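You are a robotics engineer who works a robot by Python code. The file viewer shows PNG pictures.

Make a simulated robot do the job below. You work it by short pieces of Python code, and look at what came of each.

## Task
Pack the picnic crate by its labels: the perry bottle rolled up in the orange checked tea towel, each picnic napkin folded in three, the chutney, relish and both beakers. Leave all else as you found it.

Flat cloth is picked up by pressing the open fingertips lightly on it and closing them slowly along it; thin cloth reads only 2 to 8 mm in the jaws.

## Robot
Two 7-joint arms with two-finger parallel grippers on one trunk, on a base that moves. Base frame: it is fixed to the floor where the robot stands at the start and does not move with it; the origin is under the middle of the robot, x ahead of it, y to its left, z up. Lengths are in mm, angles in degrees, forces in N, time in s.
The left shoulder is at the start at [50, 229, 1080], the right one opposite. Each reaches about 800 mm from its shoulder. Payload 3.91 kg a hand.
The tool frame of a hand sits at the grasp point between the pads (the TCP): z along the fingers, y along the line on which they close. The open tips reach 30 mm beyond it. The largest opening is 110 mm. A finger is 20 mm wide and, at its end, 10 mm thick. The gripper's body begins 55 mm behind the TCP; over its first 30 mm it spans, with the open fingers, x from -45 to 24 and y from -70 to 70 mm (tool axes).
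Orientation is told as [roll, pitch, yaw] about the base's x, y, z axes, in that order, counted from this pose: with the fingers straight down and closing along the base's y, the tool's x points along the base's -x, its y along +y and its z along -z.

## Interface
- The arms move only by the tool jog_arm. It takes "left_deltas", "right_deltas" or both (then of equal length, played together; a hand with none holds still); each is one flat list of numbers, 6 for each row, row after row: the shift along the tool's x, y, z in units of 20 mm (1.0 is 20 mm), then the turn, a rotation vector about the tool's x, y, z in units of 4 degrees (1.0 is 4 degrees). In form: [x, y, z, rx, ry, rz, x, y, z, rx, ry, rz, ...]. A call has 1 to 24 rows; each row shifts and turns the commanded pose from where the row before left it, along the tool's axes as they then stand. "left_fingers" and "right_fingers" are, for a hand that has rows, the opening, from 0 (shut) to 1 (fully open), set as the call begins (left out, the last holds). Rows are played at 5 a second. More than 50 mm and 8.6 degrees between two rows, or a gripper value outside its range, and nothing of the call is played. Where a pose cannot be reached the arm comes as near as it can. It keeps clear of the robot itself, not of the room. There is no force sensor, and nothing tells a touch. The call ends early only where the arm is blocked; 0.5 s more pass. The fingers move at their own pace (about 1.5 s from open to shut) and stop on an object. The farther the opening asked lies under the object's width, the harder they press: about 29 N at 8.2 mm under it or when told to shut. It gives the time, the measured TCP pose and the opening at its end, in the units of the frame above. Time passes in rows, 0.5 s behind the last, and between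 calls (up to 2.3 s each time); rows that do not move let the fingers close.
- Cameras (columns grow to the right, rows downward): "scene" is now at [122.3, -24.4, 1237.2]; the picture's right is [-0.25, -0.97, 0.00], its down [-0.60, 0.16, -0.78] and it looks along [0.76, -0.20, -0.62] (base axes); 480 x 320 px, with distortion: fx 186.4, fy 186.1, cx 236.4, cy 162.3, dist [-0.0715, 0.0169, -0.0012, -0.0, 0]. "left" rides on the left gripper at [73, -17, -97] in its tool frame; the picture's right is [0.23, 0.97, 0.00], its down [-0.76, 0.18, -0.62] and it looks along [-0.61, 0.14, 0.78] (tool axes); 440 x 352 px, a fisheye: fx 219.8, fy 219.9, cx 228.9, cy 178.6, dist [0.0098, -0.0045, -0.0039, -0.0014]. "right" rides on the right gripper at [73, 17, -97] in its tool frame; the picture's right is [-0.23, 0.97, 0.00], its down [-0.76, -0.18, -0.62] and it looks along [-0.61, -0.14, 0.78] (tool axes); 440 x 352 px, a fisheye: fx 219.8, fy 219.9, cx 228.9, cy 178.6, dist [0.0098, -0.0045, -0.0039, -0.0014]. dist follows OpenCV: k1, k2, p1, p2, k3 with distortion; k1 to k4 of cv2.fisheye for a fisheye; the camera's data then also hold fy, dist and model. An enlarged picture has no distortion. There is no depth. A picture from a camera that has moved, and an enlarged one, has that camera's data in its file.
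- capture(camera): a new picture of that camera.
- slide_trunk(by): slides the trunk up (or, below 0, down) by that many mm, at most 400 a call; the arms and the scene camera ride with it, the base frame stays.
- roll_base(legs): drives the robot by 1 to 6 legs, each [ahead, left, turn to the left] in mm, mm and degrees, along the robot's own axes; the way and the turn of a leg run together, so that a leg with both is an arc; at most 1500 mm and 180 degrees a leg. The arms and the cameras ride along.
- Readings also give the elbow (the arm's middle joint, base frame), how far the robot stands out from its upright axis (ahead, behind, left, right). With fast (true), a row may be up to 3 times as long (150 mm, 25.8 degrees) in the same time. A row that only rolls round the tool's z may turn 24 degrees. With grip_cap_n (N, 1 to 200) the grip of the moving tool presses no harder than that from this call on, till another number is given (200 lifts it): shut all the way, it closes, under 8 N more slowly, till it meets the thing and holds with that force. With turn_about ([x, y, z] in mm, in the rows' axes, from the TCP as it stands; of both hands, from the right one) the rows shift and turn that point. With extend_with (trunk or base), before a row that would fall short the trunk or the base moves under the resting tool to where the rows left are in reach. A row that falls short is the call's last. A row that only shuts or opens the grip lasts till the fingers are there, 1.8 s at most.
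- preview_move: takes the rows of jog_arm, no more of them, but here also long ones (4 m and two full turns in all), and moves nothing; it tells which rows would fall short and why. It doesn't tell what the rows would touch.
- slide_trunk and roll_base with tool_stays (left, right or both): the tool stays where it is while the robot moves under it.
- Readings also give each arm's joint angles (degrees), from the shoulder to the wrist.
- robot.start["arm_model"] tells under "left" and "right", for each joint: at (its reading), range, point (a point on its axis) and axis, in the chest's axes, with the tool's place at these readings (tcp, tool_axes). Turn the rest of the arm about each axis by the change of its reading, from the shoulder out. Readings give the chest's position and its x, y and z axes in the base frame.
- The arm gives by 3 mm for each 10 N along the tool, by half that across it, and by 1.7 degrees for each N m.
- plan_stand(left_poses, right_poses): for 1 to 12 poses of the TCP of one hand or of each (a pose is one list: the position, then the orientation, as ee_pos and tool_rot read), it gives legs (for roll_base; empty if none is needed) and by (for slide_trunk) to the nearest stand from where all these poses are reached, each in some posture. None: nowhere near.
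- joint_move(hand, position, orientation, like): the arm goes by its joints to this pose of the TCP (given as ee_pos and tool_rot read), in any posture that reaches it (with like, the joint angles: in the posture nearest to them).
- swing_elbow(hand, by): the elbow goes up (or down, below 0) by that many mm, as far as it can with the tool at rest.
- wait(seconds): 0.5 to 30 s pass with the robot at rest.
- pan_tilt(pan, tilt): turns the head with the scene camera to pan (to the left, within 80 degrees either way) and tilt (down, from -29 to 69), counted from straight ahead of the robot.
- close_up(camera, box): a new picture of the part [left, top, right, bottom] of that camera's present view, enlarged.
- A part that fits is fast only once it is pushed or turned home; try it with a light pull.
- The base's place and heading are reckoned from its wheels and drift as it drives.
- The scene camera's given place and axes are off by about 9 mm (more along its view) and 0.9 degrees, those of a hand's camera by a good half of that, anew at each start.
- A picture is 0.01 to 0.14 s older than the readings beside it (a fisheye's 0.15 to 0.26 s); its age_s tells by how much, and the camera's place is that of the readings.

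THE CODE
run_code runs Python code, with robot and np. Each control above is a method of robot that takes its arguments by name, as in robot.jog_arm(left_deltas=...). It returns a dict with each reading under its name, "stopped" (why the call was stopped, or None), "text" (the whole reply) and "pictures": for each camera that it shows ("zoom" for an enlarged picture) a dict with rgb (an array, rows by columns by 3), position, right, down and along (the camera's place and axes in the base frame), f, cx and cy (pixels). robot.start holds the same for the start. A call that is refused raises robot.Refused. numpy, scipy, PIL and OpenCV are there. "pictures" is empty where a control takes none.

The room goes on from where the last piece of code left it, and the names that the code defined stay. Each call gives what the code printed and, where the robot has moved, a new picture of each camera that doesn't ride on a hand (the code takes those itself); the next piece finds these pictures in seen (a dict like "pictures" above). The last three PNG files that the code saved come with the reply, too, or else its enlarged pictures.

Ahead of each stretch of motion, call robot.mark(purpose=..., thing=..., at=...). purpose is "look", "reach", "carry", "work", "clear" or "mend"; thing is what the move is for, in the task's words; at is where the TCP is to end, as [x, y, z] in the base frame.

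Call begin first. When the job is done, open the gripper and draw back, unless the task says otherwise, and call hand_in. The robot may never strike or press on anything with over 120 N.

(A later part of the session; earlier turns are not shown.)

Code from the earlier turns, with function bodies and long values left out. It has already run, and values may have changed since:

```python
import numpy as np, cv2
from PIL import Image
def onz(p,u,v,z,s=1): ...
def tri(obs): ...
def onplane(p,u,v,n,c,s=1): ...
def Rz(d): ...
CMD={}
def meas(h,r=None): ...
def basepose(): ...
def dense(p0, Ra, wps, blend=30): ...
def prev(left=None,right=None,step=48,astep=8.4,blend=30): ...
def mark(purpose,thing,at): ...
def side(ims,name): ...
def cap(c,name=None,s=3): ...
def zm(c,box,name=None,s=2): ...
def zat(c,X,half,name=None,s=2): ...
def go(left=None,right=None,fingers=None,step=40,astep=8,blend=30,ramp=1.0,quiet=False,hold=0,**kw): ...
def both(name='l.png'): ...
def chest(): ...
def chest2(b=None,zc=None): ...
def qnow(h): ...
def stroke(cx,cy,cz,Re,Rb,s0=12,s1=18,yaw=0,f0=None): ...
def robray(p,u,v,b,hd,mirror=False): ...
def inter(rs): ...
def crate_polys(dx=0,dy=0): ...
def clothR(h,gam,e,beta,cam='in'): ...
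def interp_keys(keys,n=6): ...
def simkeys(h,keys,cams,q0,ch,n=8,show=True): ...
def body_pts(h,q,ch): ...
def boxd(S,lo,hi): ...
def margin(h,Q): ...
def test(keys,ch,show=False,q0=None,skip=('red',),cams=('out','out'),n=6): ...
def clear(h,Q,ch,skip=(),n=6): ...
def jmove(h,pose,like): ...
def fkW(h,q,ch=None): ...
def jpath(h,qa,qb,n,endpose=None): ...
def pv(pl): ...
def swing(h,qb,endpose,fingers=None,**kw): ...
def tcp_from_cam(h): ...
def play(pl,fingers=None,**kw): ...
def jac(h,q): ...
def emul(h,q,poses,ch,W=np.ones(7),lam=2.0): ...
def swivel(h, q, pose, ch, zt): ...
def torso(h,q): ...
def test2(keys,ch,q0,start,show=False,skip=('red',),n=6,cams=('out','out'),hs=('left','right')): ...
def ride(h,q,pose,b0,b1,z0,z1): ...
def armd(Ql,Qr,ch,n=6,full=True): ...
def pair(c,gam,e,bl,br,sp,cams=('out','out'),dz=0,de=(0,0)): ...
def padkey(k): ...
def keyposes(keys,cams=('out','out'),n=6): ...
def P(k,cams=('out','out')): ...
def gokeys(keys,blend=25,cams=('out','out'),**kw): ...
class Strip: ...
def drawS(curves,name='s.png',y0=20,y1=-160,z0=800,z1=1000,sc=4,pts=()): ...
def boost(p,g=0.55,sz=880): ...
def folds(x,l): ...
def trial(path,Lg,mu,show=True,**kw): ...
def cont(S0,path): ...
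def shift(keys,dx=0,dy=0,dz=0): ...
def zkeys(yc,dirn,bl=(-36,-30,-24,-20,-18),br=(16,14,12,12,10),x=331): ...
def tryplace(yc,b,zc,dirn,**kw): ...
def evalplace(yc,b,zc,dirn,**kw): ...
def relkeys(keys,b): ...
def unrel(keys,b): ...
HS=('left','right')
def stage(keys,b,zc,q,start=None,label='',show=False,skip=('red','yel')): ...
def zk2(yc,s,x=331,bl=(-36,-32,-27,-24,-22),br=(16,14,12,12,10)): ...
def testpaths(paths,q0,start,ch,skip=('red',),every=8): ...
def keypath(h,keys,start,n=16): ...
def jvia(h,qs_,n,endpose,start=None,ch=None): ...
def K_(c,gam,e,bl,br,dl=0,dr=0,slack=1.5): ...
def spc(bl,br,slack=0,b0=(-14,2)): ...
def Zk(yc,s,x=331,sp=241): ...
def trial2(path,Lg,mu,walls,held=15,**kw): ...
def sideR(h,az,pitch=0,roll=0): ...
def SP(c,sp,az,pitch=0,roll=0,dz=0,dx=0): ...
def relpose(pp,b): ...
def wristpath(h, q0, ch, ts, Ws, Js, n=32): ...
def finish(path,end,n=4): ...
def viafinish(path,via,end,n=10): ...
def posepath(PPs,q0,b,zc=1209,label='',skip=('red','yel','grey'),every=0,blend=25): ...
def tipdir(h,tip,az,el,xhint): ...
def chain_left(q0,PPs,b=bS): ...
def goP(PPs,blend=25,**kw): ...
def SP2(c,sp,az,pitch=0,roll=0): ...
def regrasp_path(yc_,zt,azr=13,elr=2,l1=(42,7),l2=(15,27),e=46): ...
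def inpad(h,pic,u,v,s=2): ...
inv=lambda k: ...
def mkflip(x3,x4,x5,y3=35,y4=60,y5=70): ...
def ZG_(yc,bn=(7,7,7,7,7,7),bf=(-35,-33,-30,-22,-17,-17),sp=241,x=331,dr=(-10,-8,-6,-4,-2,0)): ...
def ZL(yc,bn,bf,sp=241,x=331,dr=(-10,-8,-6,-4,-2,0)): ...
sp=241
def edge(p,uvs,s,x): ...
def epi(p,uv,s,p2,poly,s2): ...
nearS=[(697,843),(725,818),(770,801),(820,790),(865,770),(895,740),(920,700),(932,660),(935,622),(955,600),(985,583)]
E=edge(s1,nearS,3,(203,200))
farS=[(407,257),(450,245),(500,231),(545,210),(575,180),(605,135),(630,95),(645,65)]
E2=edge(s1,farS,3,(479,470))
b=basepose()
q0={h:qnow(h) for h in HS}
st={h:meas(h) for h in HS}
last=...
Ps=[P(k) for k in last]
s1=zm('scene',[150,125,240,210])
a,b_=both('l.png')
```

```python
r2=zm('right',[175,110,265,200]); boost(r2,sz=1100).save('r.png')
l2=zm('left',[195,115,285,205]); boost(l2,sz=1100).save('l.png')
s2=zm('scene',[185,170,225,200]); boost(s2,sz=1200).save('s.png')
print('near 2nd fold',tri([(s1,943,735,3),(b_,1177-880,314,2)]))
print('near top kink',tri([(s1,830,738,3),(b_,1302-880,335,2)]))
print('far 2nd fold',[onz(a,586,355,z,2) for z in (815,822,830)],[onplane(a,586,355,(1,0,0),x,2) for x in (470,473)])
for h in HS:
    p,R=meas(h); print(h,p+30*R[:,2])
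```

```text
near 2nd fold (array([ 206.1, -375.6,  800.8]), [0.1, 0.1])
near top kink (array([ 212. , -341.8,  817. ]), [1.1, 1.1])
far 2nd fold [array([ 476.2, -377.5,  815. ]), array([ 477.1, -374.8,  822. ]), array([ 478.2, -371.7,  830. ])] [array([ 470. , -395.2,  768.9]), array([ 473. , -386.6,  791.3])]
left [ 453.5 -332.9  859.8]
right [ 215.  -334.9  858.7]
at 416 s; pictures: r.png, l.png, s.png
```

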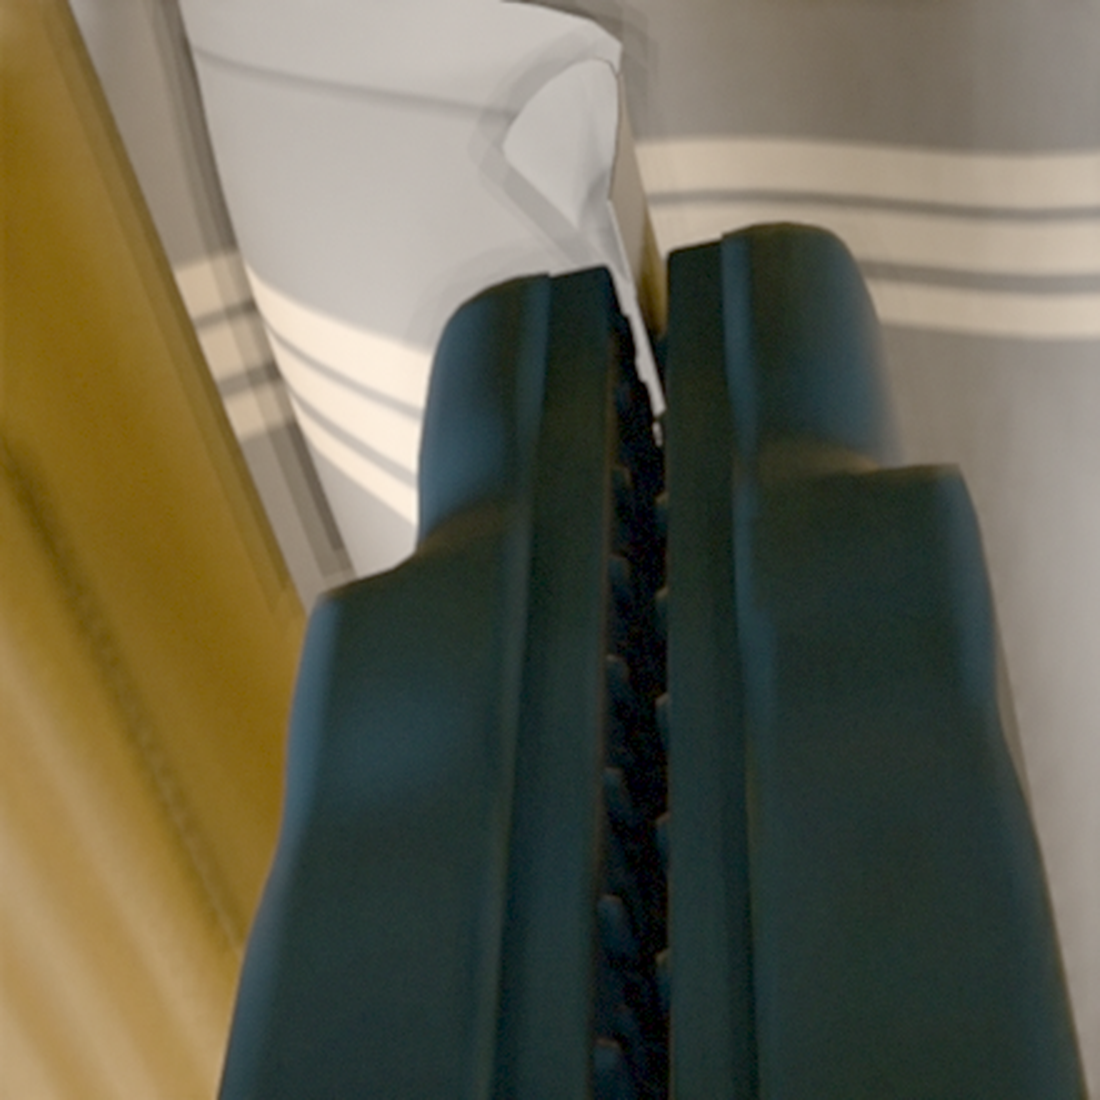

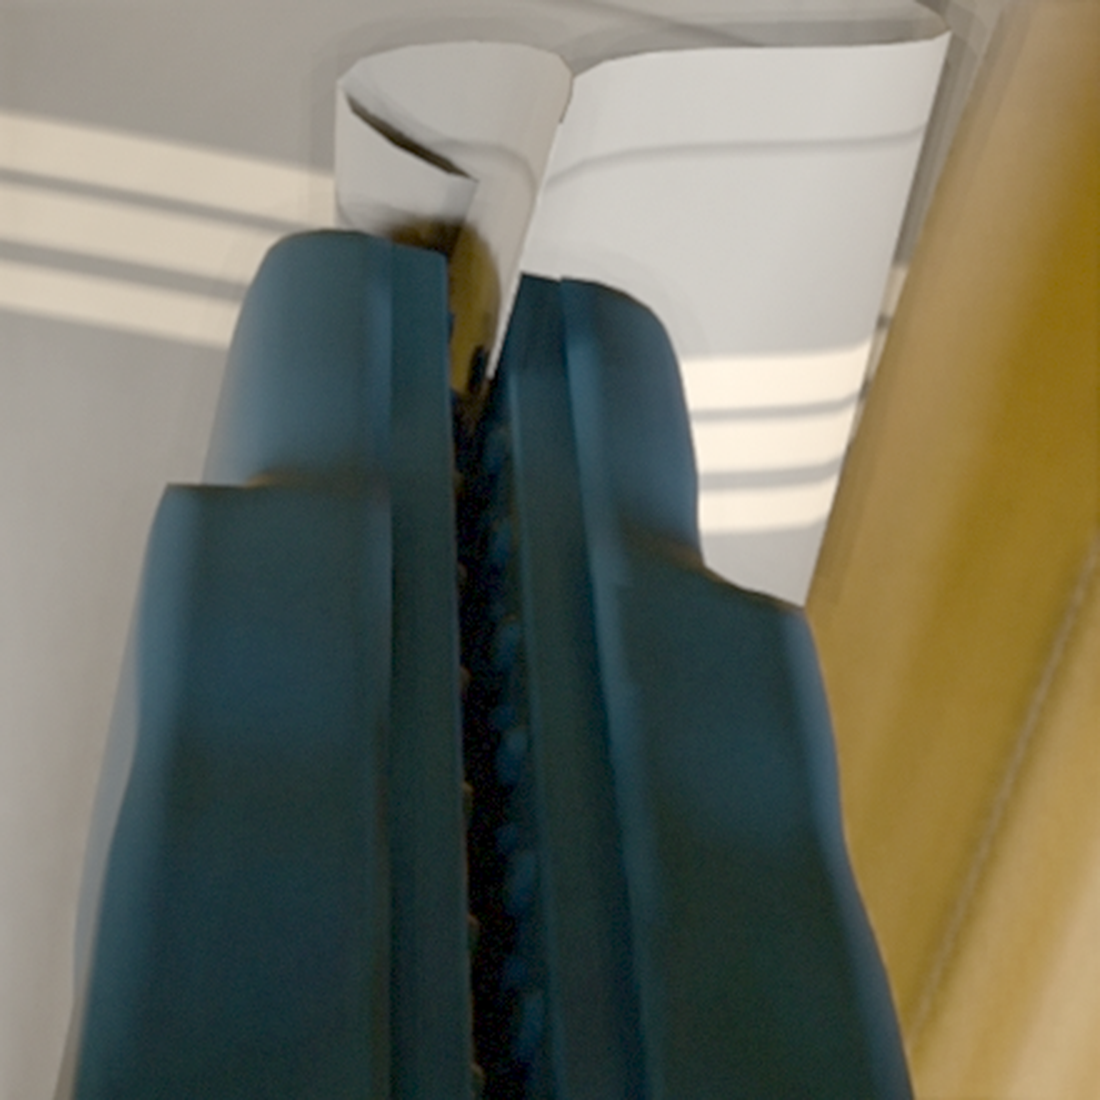

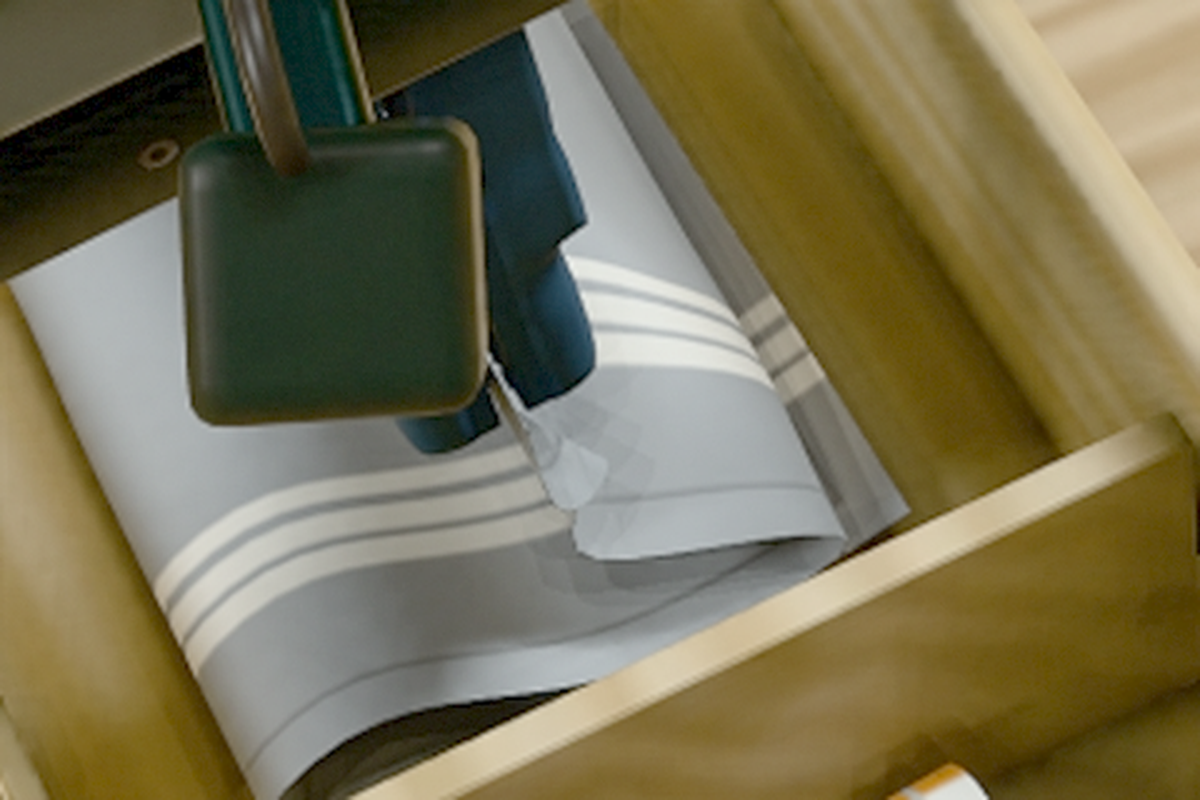

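```python
fin=[((335,-320,845),-90,-81,-9,3,239.5,0,0,0),((335,-311,831),-90,-79,-8,3,239.5,0,0,0)]
mark('work','grey picnic napkin',(451,-306,860))
r=gokeys(fin,step=7,astep=3,blend=8,hold=0)
s2=zm('scene',[165,165,225,205]); boost(s2,sz=1200).save('s.png')
a,b_=both('l.png')
for h in HS:
    p,R=meas(h); print(h,p+30*R[:,2])
```

```text
t=417.9 left pos [ 449.9 -303.9  859.6] rpy [  11.1    7.8 -178.2] err [-0.7  1.4 -0.6] [0.  0.1 0.3] w 1.7 q [  64.1   24.2  -63.1   44.4   64.2  -70.1 -132.2] elb [ 205.4  -62.3 1086.2]
t=417.9 right pos [ 213.9 -306.3  860.6] rpy [-11.   -2.9   0.5] err [ 0.2 -1.   0.2] [ 0.   0.  -0.1] w 1.8 q [ 72.6 -17.7 -99.4  54.9  68.5 -83.1  45.7] elb [ -17.5 -461.3 1115.2]
left [ 454.1 -309.6  830.4]
right [ 215.4 -312.   831.2]
at 418 s; pictures: scene, s.png, l.png
```

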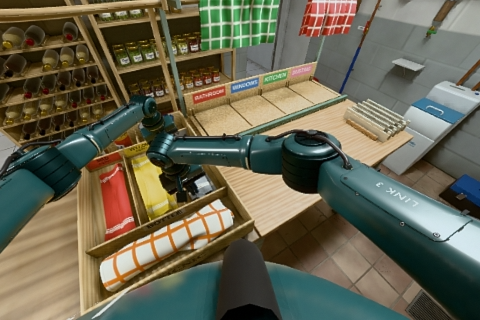

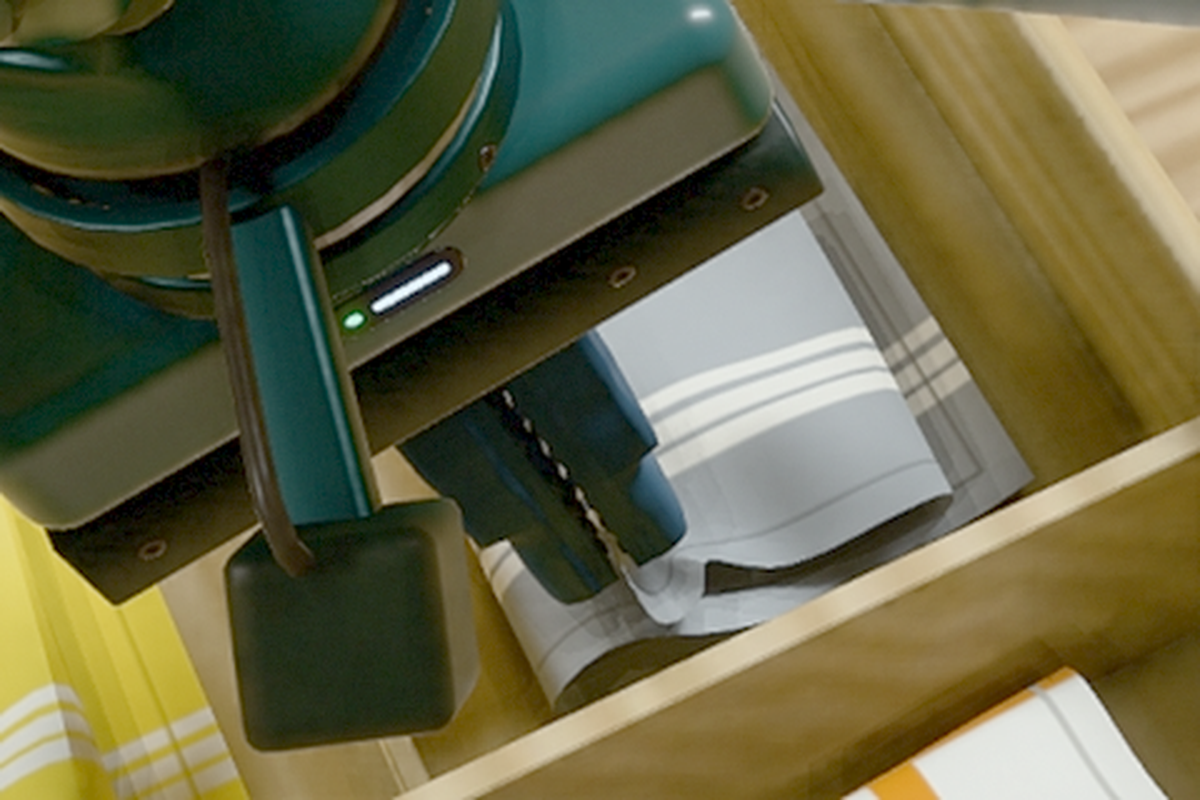

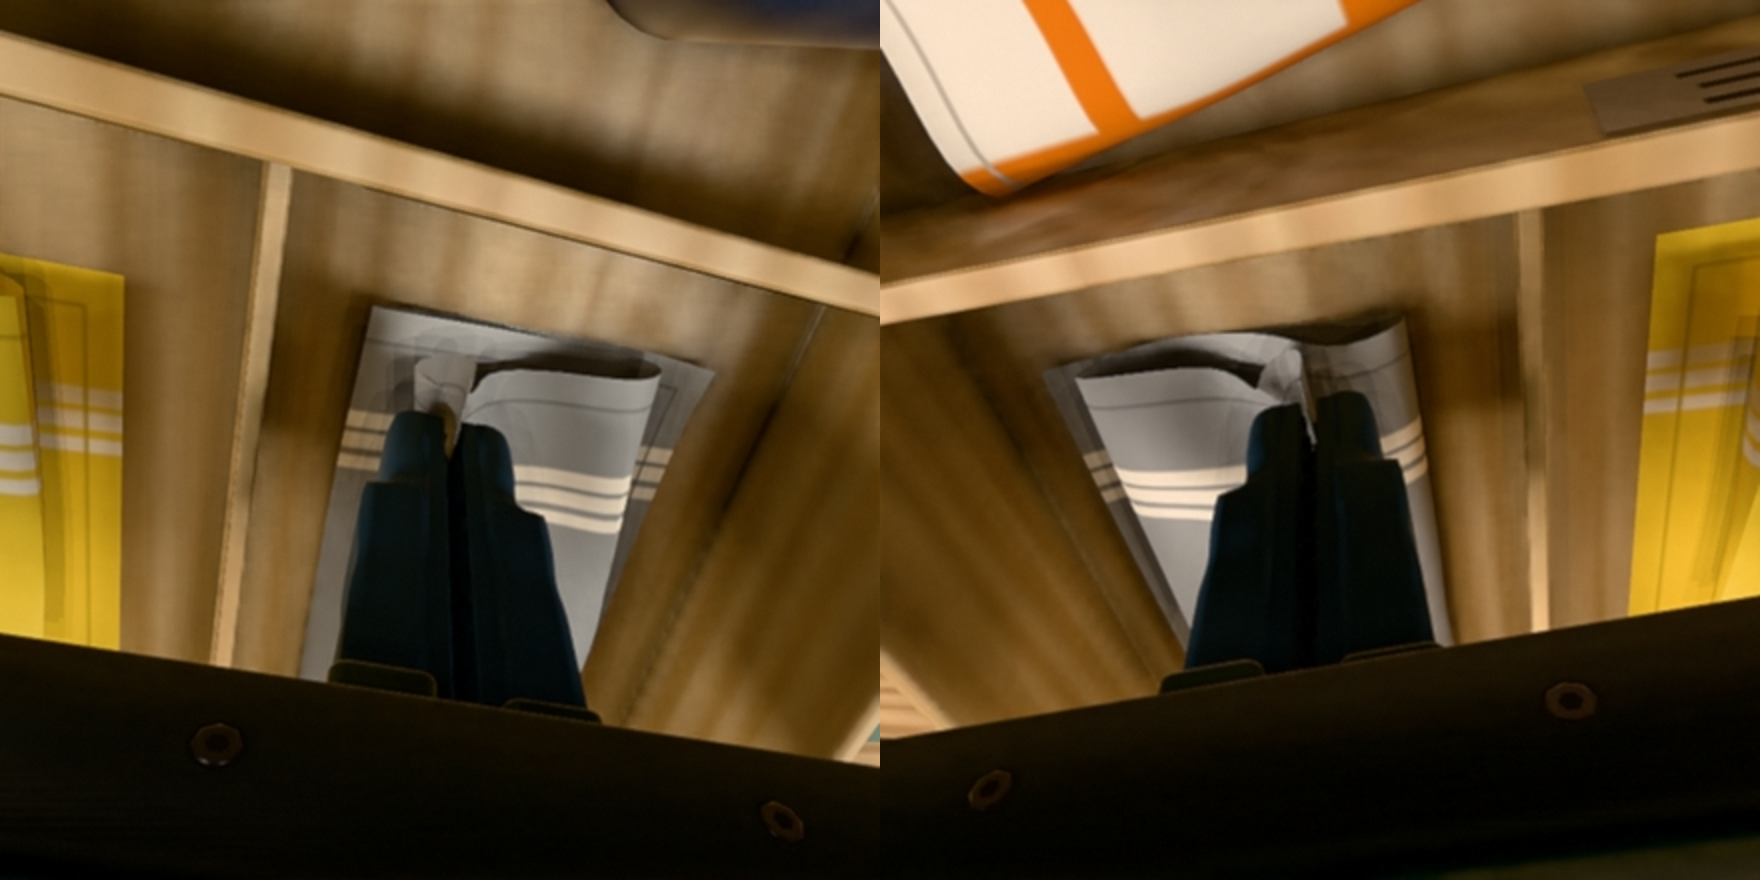

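```python
mark('clear','grey picnic napkin',(451,-302,862))
r=gokeys([((335,-308,832),-90,-80,-8,3,239.5,0,0,0)],step=3,astep=3,fingers={'left':18,'right':18},hold=1)
s2=zm('scene',[165,165,225,205]); boost(s2,sz=1200).save('s.png')
a,b_=both('l.png')
```

```text
t=418.8 left pos [ 448.9 -302.7  861.5] rpy [  10.2    7.8 -178.4] err [-1.6  0.2  0.2] [-0.1  0.1  0.2] w 17.9 q [  64.4   24.2  -63.3   44.4   64.   -71.  -132.2] elb [ 206.6  -64.1 1088.5]
t=418.8 right pos [ 213.5 -304.2  861.8] rpy [-10.1  -2.9   0.5] err [-0.2 -1.4  0.3] [-0.1  0.1 -0. ] w 17.8 q [ 72.7 -17.2 -98.8  55.6  68.9 -83.   45.7] elb [ -20.5 -461.7 1115.4]
at 420 s; pictures: scene, s.png, l.png
```

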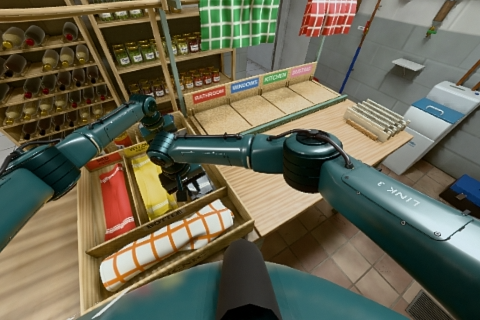

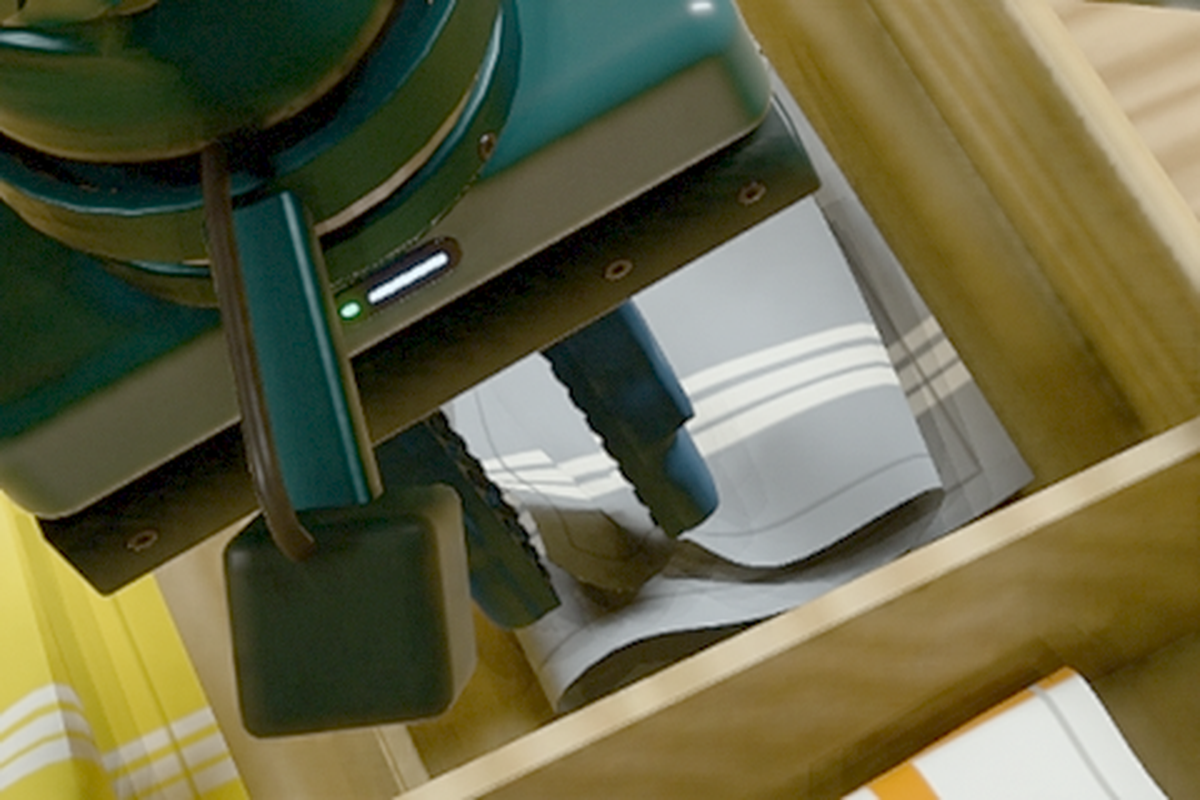

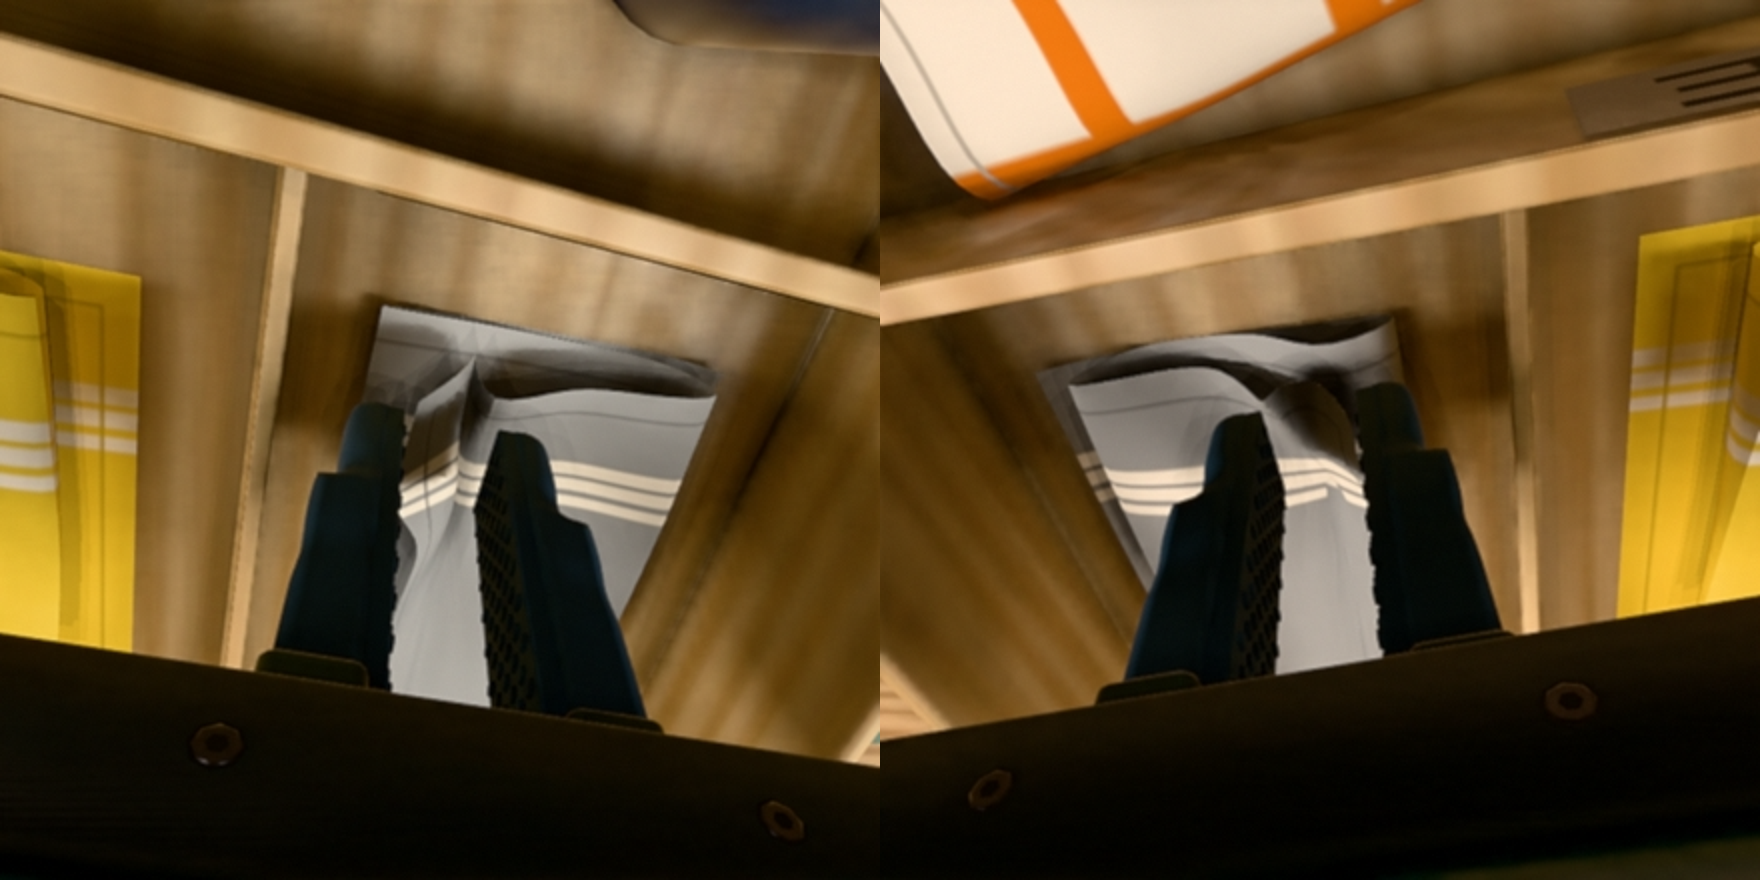

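```python
up=[((335,-302,838),-90,-81,-9,3,239.5,0,0,0),((335,-299,852),-90,-83,-10,3,239.5,0,0,0),((331,-312,900),-90,-88,-12,3,239.5,0,0,0),((326,-330,965),-90,-90,-14,3,239.5,0,0,0)]
mark('clear','grey picnic napkin',(439,-330,995))
r=gokeys(up,step=12,astep=3,blend=10,hold=1,ramp=2.0)
s2=zm('scene',[150,125,240,210]); boost(s2,sz=1440).save('s.png')
a,b_=both('l.png')
```

```text
t=422.6 left pos [ 437.9 -330.1  993.9] rpy [ -0.1  13.7 179.8] err [-0.6 -0.1 -0.2] [ 0.1  0.3 -0.2] w 17.9 q [  77.6   22.6  -68.2   54.3   58.9  -89.6 -121.5] elb [ 223.9  -83.2 1147. ]
t=422.6 right pos [ 205.3 -329.7  994.6] rpy [-0.1 -3.   0.2] err [ 0.6  0.3 -0.4] [-0.1 -0.   0.2] w 17.8 q [ 83.1  -4.8 -84.9  72.9  79.6 -91.4  46. ] elb [ -26.6 -533.4 1169. ]
at 423 s; pictures: scene, s.png, l.png
```

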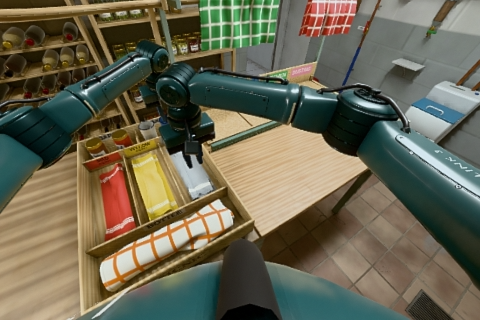

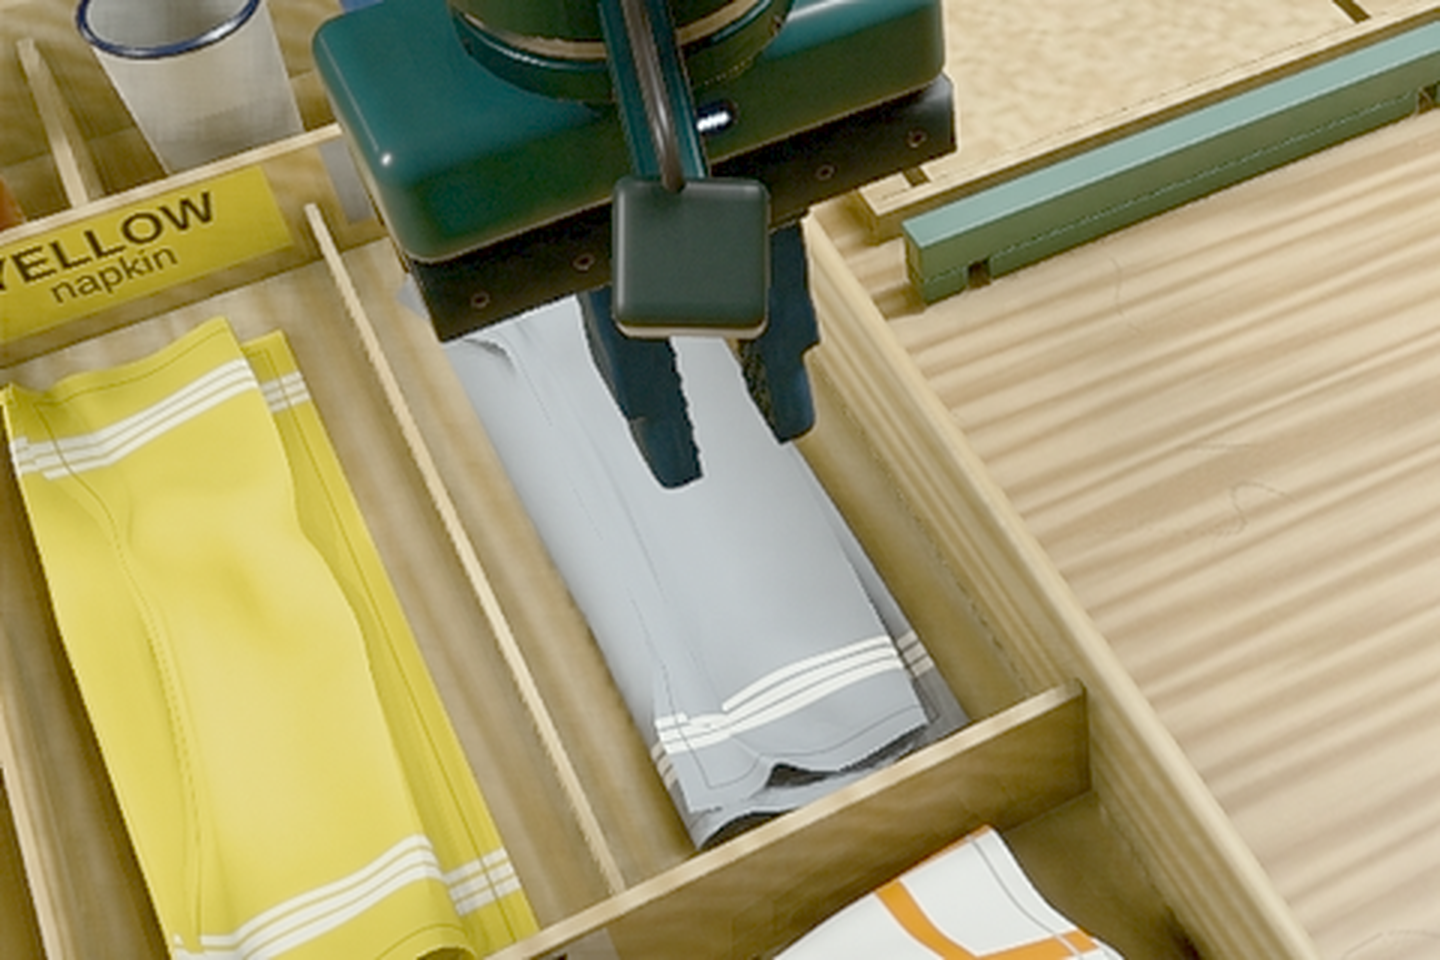

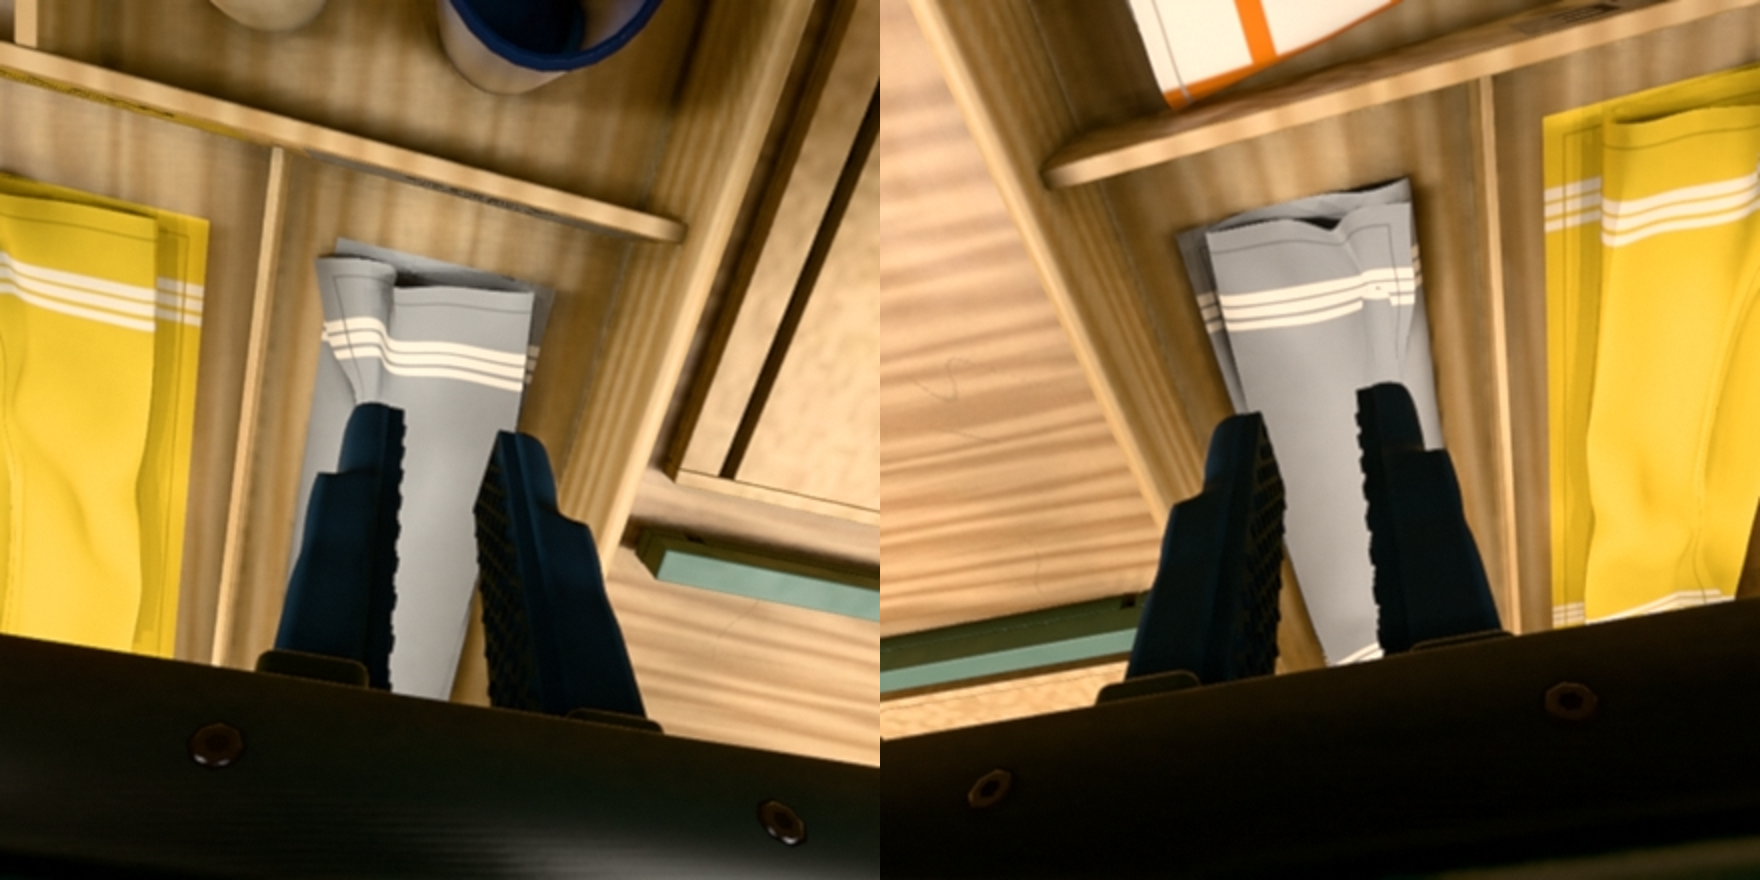

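```python
b=basepose(); ch=chest2(b,1209)
pL,RL=CMD['left']; pR,RR=CMD['right']
for yl in (0,25,45):
    wl=[(np.array([400,-230,1050.]),Rz(yl*0.3)@RL,40),(np.array([270,10,1090.]),Rz(yl)@RL,40)]
    wr=[(np.array([170,-400,1050.]),Rz(-8)@RR,40),(np.array([70,-560,1090.]),Rz(-30)@RR,40)]
    QQ={}
    for h,w in (('left',wl),('right',wr)):
        X,R_=dense(*CMD[h],w,40); lead=[(X[i],R_[i].as_matrix()) for i in range(10,201,10)]
        Q,E=emul(h,qnow(h),lead,ch); QQ[h]=Q
        print(yl,h,round(E.max(),1),Q[-1].round(),margin(h,Q).round(),round(min(torso(h,q) for q in Q)),clear(h,Q,ch,('red','yel'),6))
    print(armd(QQ['left'],QQ['right'],ch))
```

```text
0 left 0.0 [  75.   47.  -63.   88.   66. -100. -114.] [93. 47. 79. 54. 98. 15. 51.] 96 {}
0 right 0.0 [ 87.  11. -80.  88.  84. -97.  53.] [ 83.  19.  62.  56.  80.  18. 119.] 42 {}
(74, 0.0, (3, 5))
25 left 0.0 [  75.   45.  -63.   87.   65. -102. -107.] [93. 47. 79. 54. 99. 13. 51.] 95 {}
25 right 0.0 [ 87.  11. -80.  88.  84. -97.  53.] [ 83.  19.  62.  56.  80.  18. 119.] 42 {}
(74, 0.0, (3, 5))
45 left 0.0 [  75.   44.  -63.   86.   64. -103. -101.] [ 93.  47.  79.  54. 100.  12.  52.] 95 {}
45 right 0.0 [ 87.  11. -80.  88.  84. -97.  53.] [ 83.  19.  62.  56.  80.  18. 119.] 42 {}
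(74, 0.0, (3, 5))
at 423 s; pictures: none, as the robot has not moved
```

```python
wl=[(np.array([400,-230,1050.]),RL,40),(np.array([270,10,1090.]),RL,40)]
wr=[(np.array([170,-400,1050.]),Rz(-8)@RR,40),(np.array([70,-560,1090.]),Rz(-30)@RR,40)]
mark('clear','picnic crate',(270,10,1090))
r=go(left=wl,right=wr,fingers={'left':110,'right':110},step=36)
zs=zm('scene',[65,105,275,305]); boost(zs,g=0.7,sz=1440).save('s.png')
z2=zm('scene',[85,135,225,235]); boost(z2,g=0.7,sz=1440).save('s2.png')
pl=cap('left'); pr=cap('right')
side([Image.fromarray(q['rgb']).resize((880,704)) for q in (pl,pr)],'m.png')
```

```text
t=425.7 left pos [ 267.8    8.  1088.8] rpy [ -0.1  14.2 179.7] err [-2.2 -2.  -1.2] [ 0.1 -0.2 -0.3] w 109.7 q [  67.9   99.5  -55.5  127.1   88.3  -90.8 -121. ] elb [  58.5  257.4 1228.9]
t=425.7 right pos [  72.1 -559.4 1091.1] rpy [ -0.2  -3.2 -30.1] err [2.1 0.6 1.1] [-0.3 -0.1 -0.1] w 109.8 q [  89.9   39.5  -75.9  104.2   90.4 -102.4   63.7] elb [-191.4 -700.1 1207.8]
at 426 s; pictures: scene, s.png, s2.png, m.png
```

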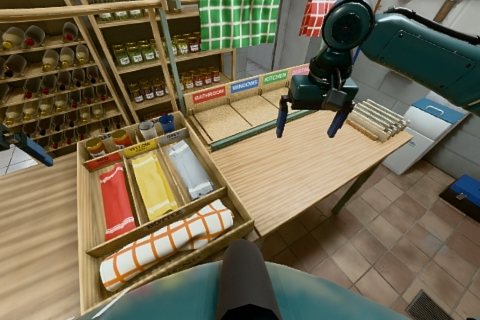

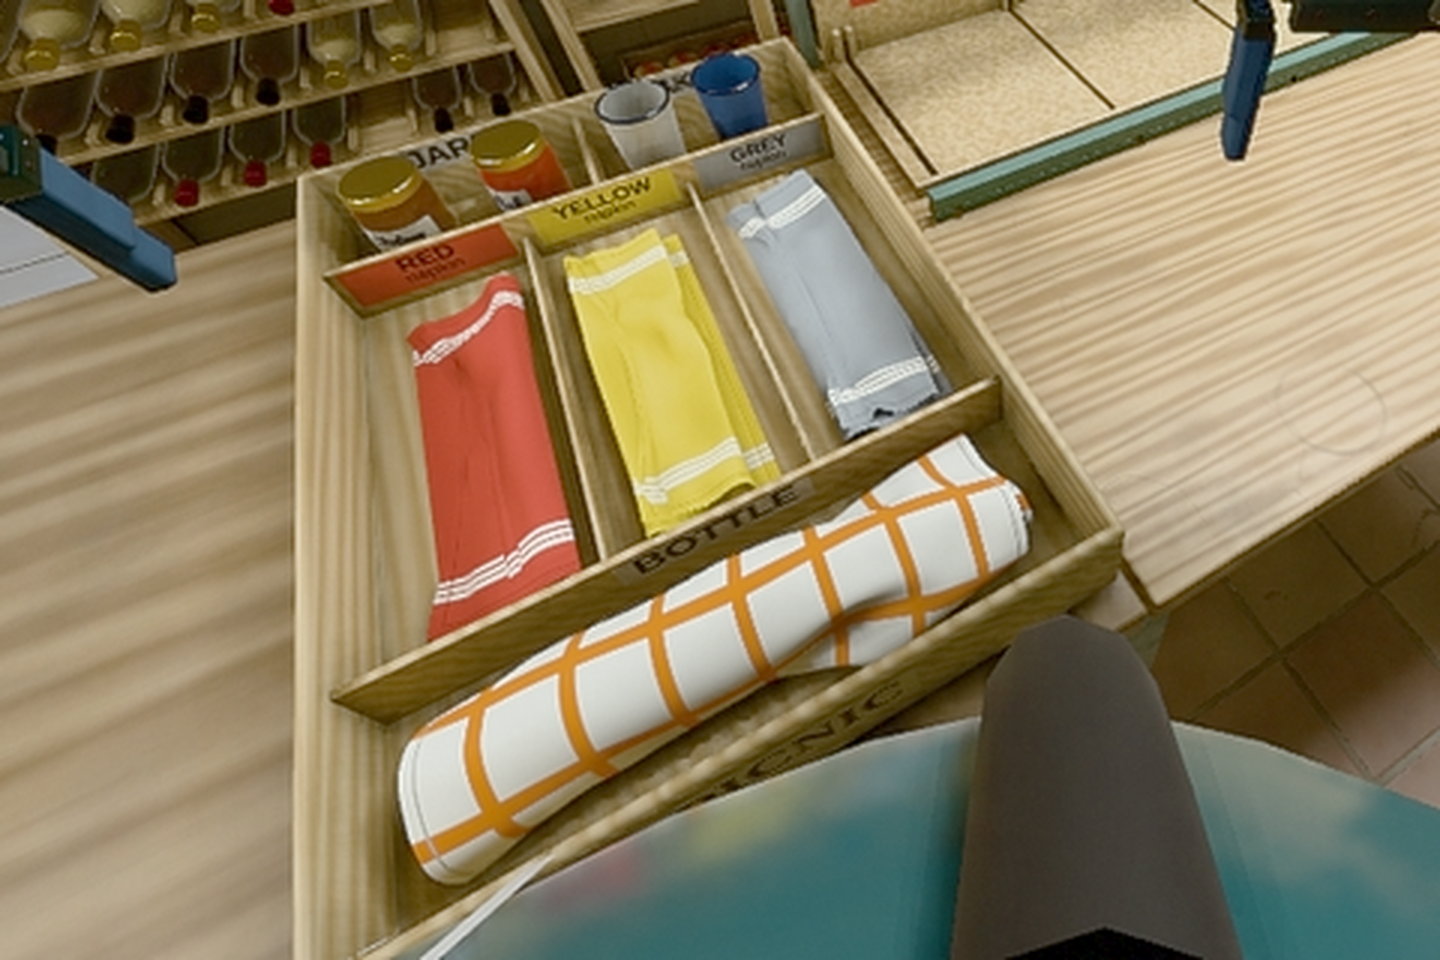

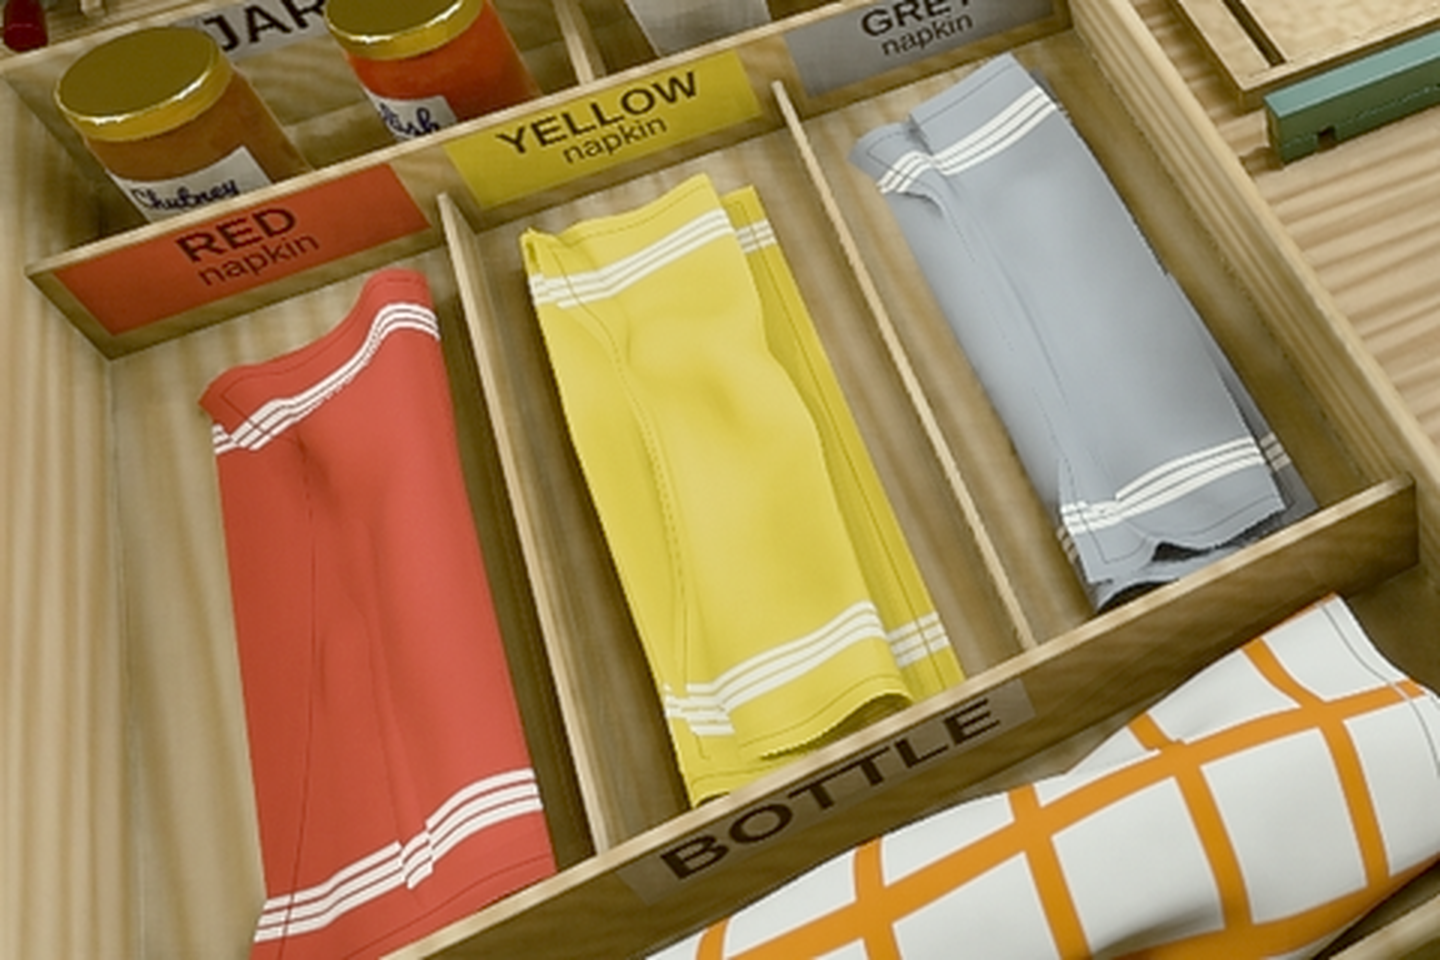

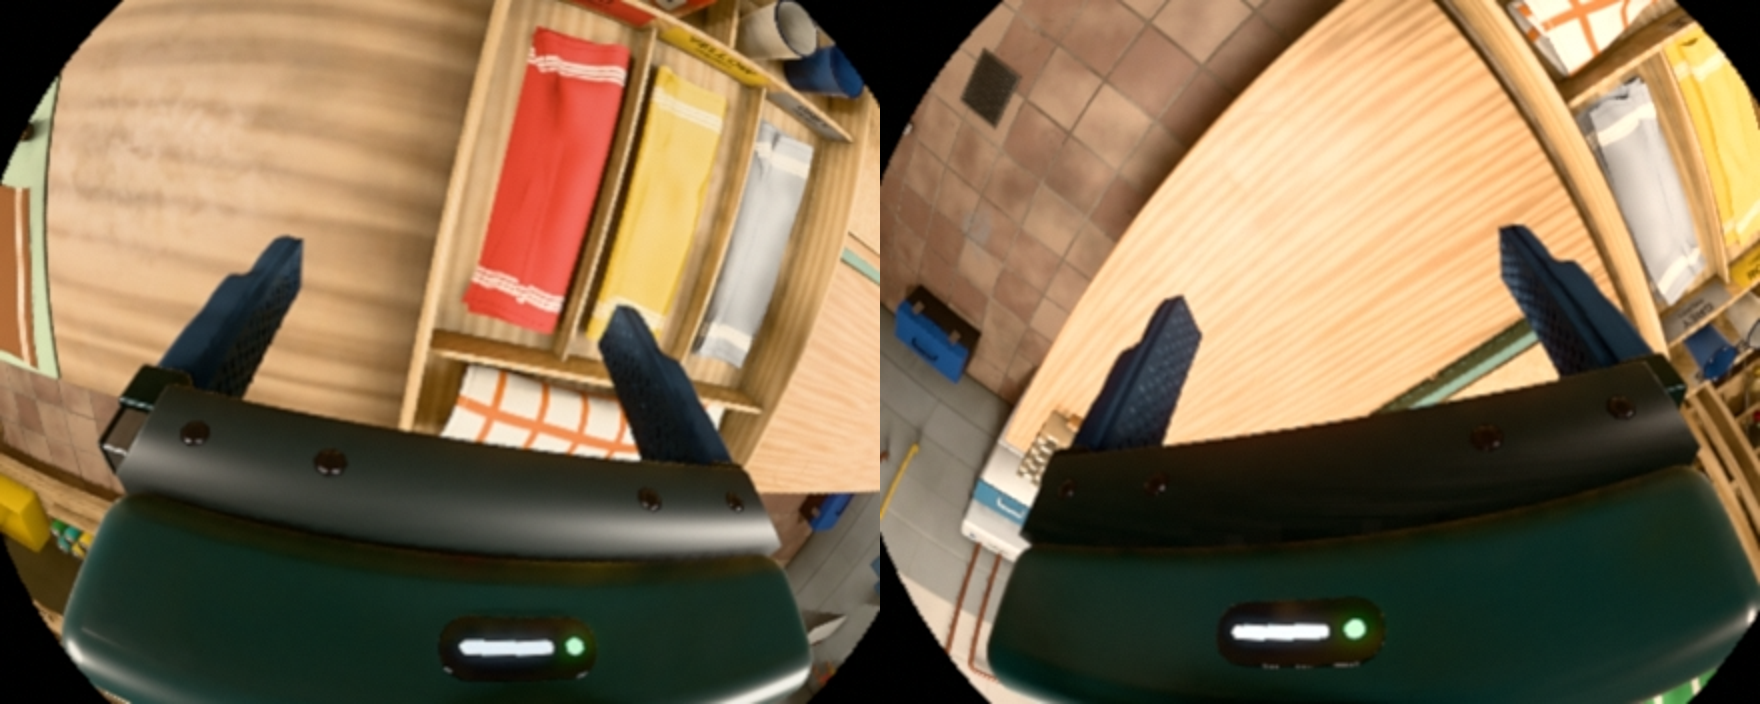

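```python
for nm,pp,z in (('grey mid',((985,360),(1190,300)),815),('grey near',((1097,605),(1318,512)),812),('grey far',((851,150),(1035,75)),815),('yellow mid',((603,520),(870,450)),812),('red mid',((238,640),(502,590)),815)):
    A=onz(z2,*pp[0],z,3);B=onz(z2,*pp[1],z,3); print(nm,A[:2],B[:2],'width',round(A[1]-B[1]))
g1=zm('scene',[162,135,222,205]); g2=zat('left',np.array([[340,-338,815.]]),62); g3=zat('right',np.array([[330,-338,815.]]),62)
side([boost(g2,g=1.2,sz=880),boost(g3,g=1.2,sz=880)],'m.png'); boost(g1,g=0.8,sz=1300).save('s.png')
e1=zm('scene',[200,190,250,240]); e2=zm('scene',[85,250,135,300]); side([boost(e2,g=0.7,sz=880),boost(e1,g=0.7,sz=880)],'s2.png')
```

```text
grey mid [ 325.  -300.6] [ 312.5 -381.8] width 81
grey near [ 203.2 -297.2] [ 198.1 -380.9] width 84
grey far [ 466.1 -290.4] [ 471.5 -376.4] width 86
yellow mid [ 327.3 -157.1] [ 308.4 -249.3] width 92
red mid [338.1 -40.9] [ 312.8 -121.3] width 80
at 426 s; pictures: m.png, s.png, s2.png
```

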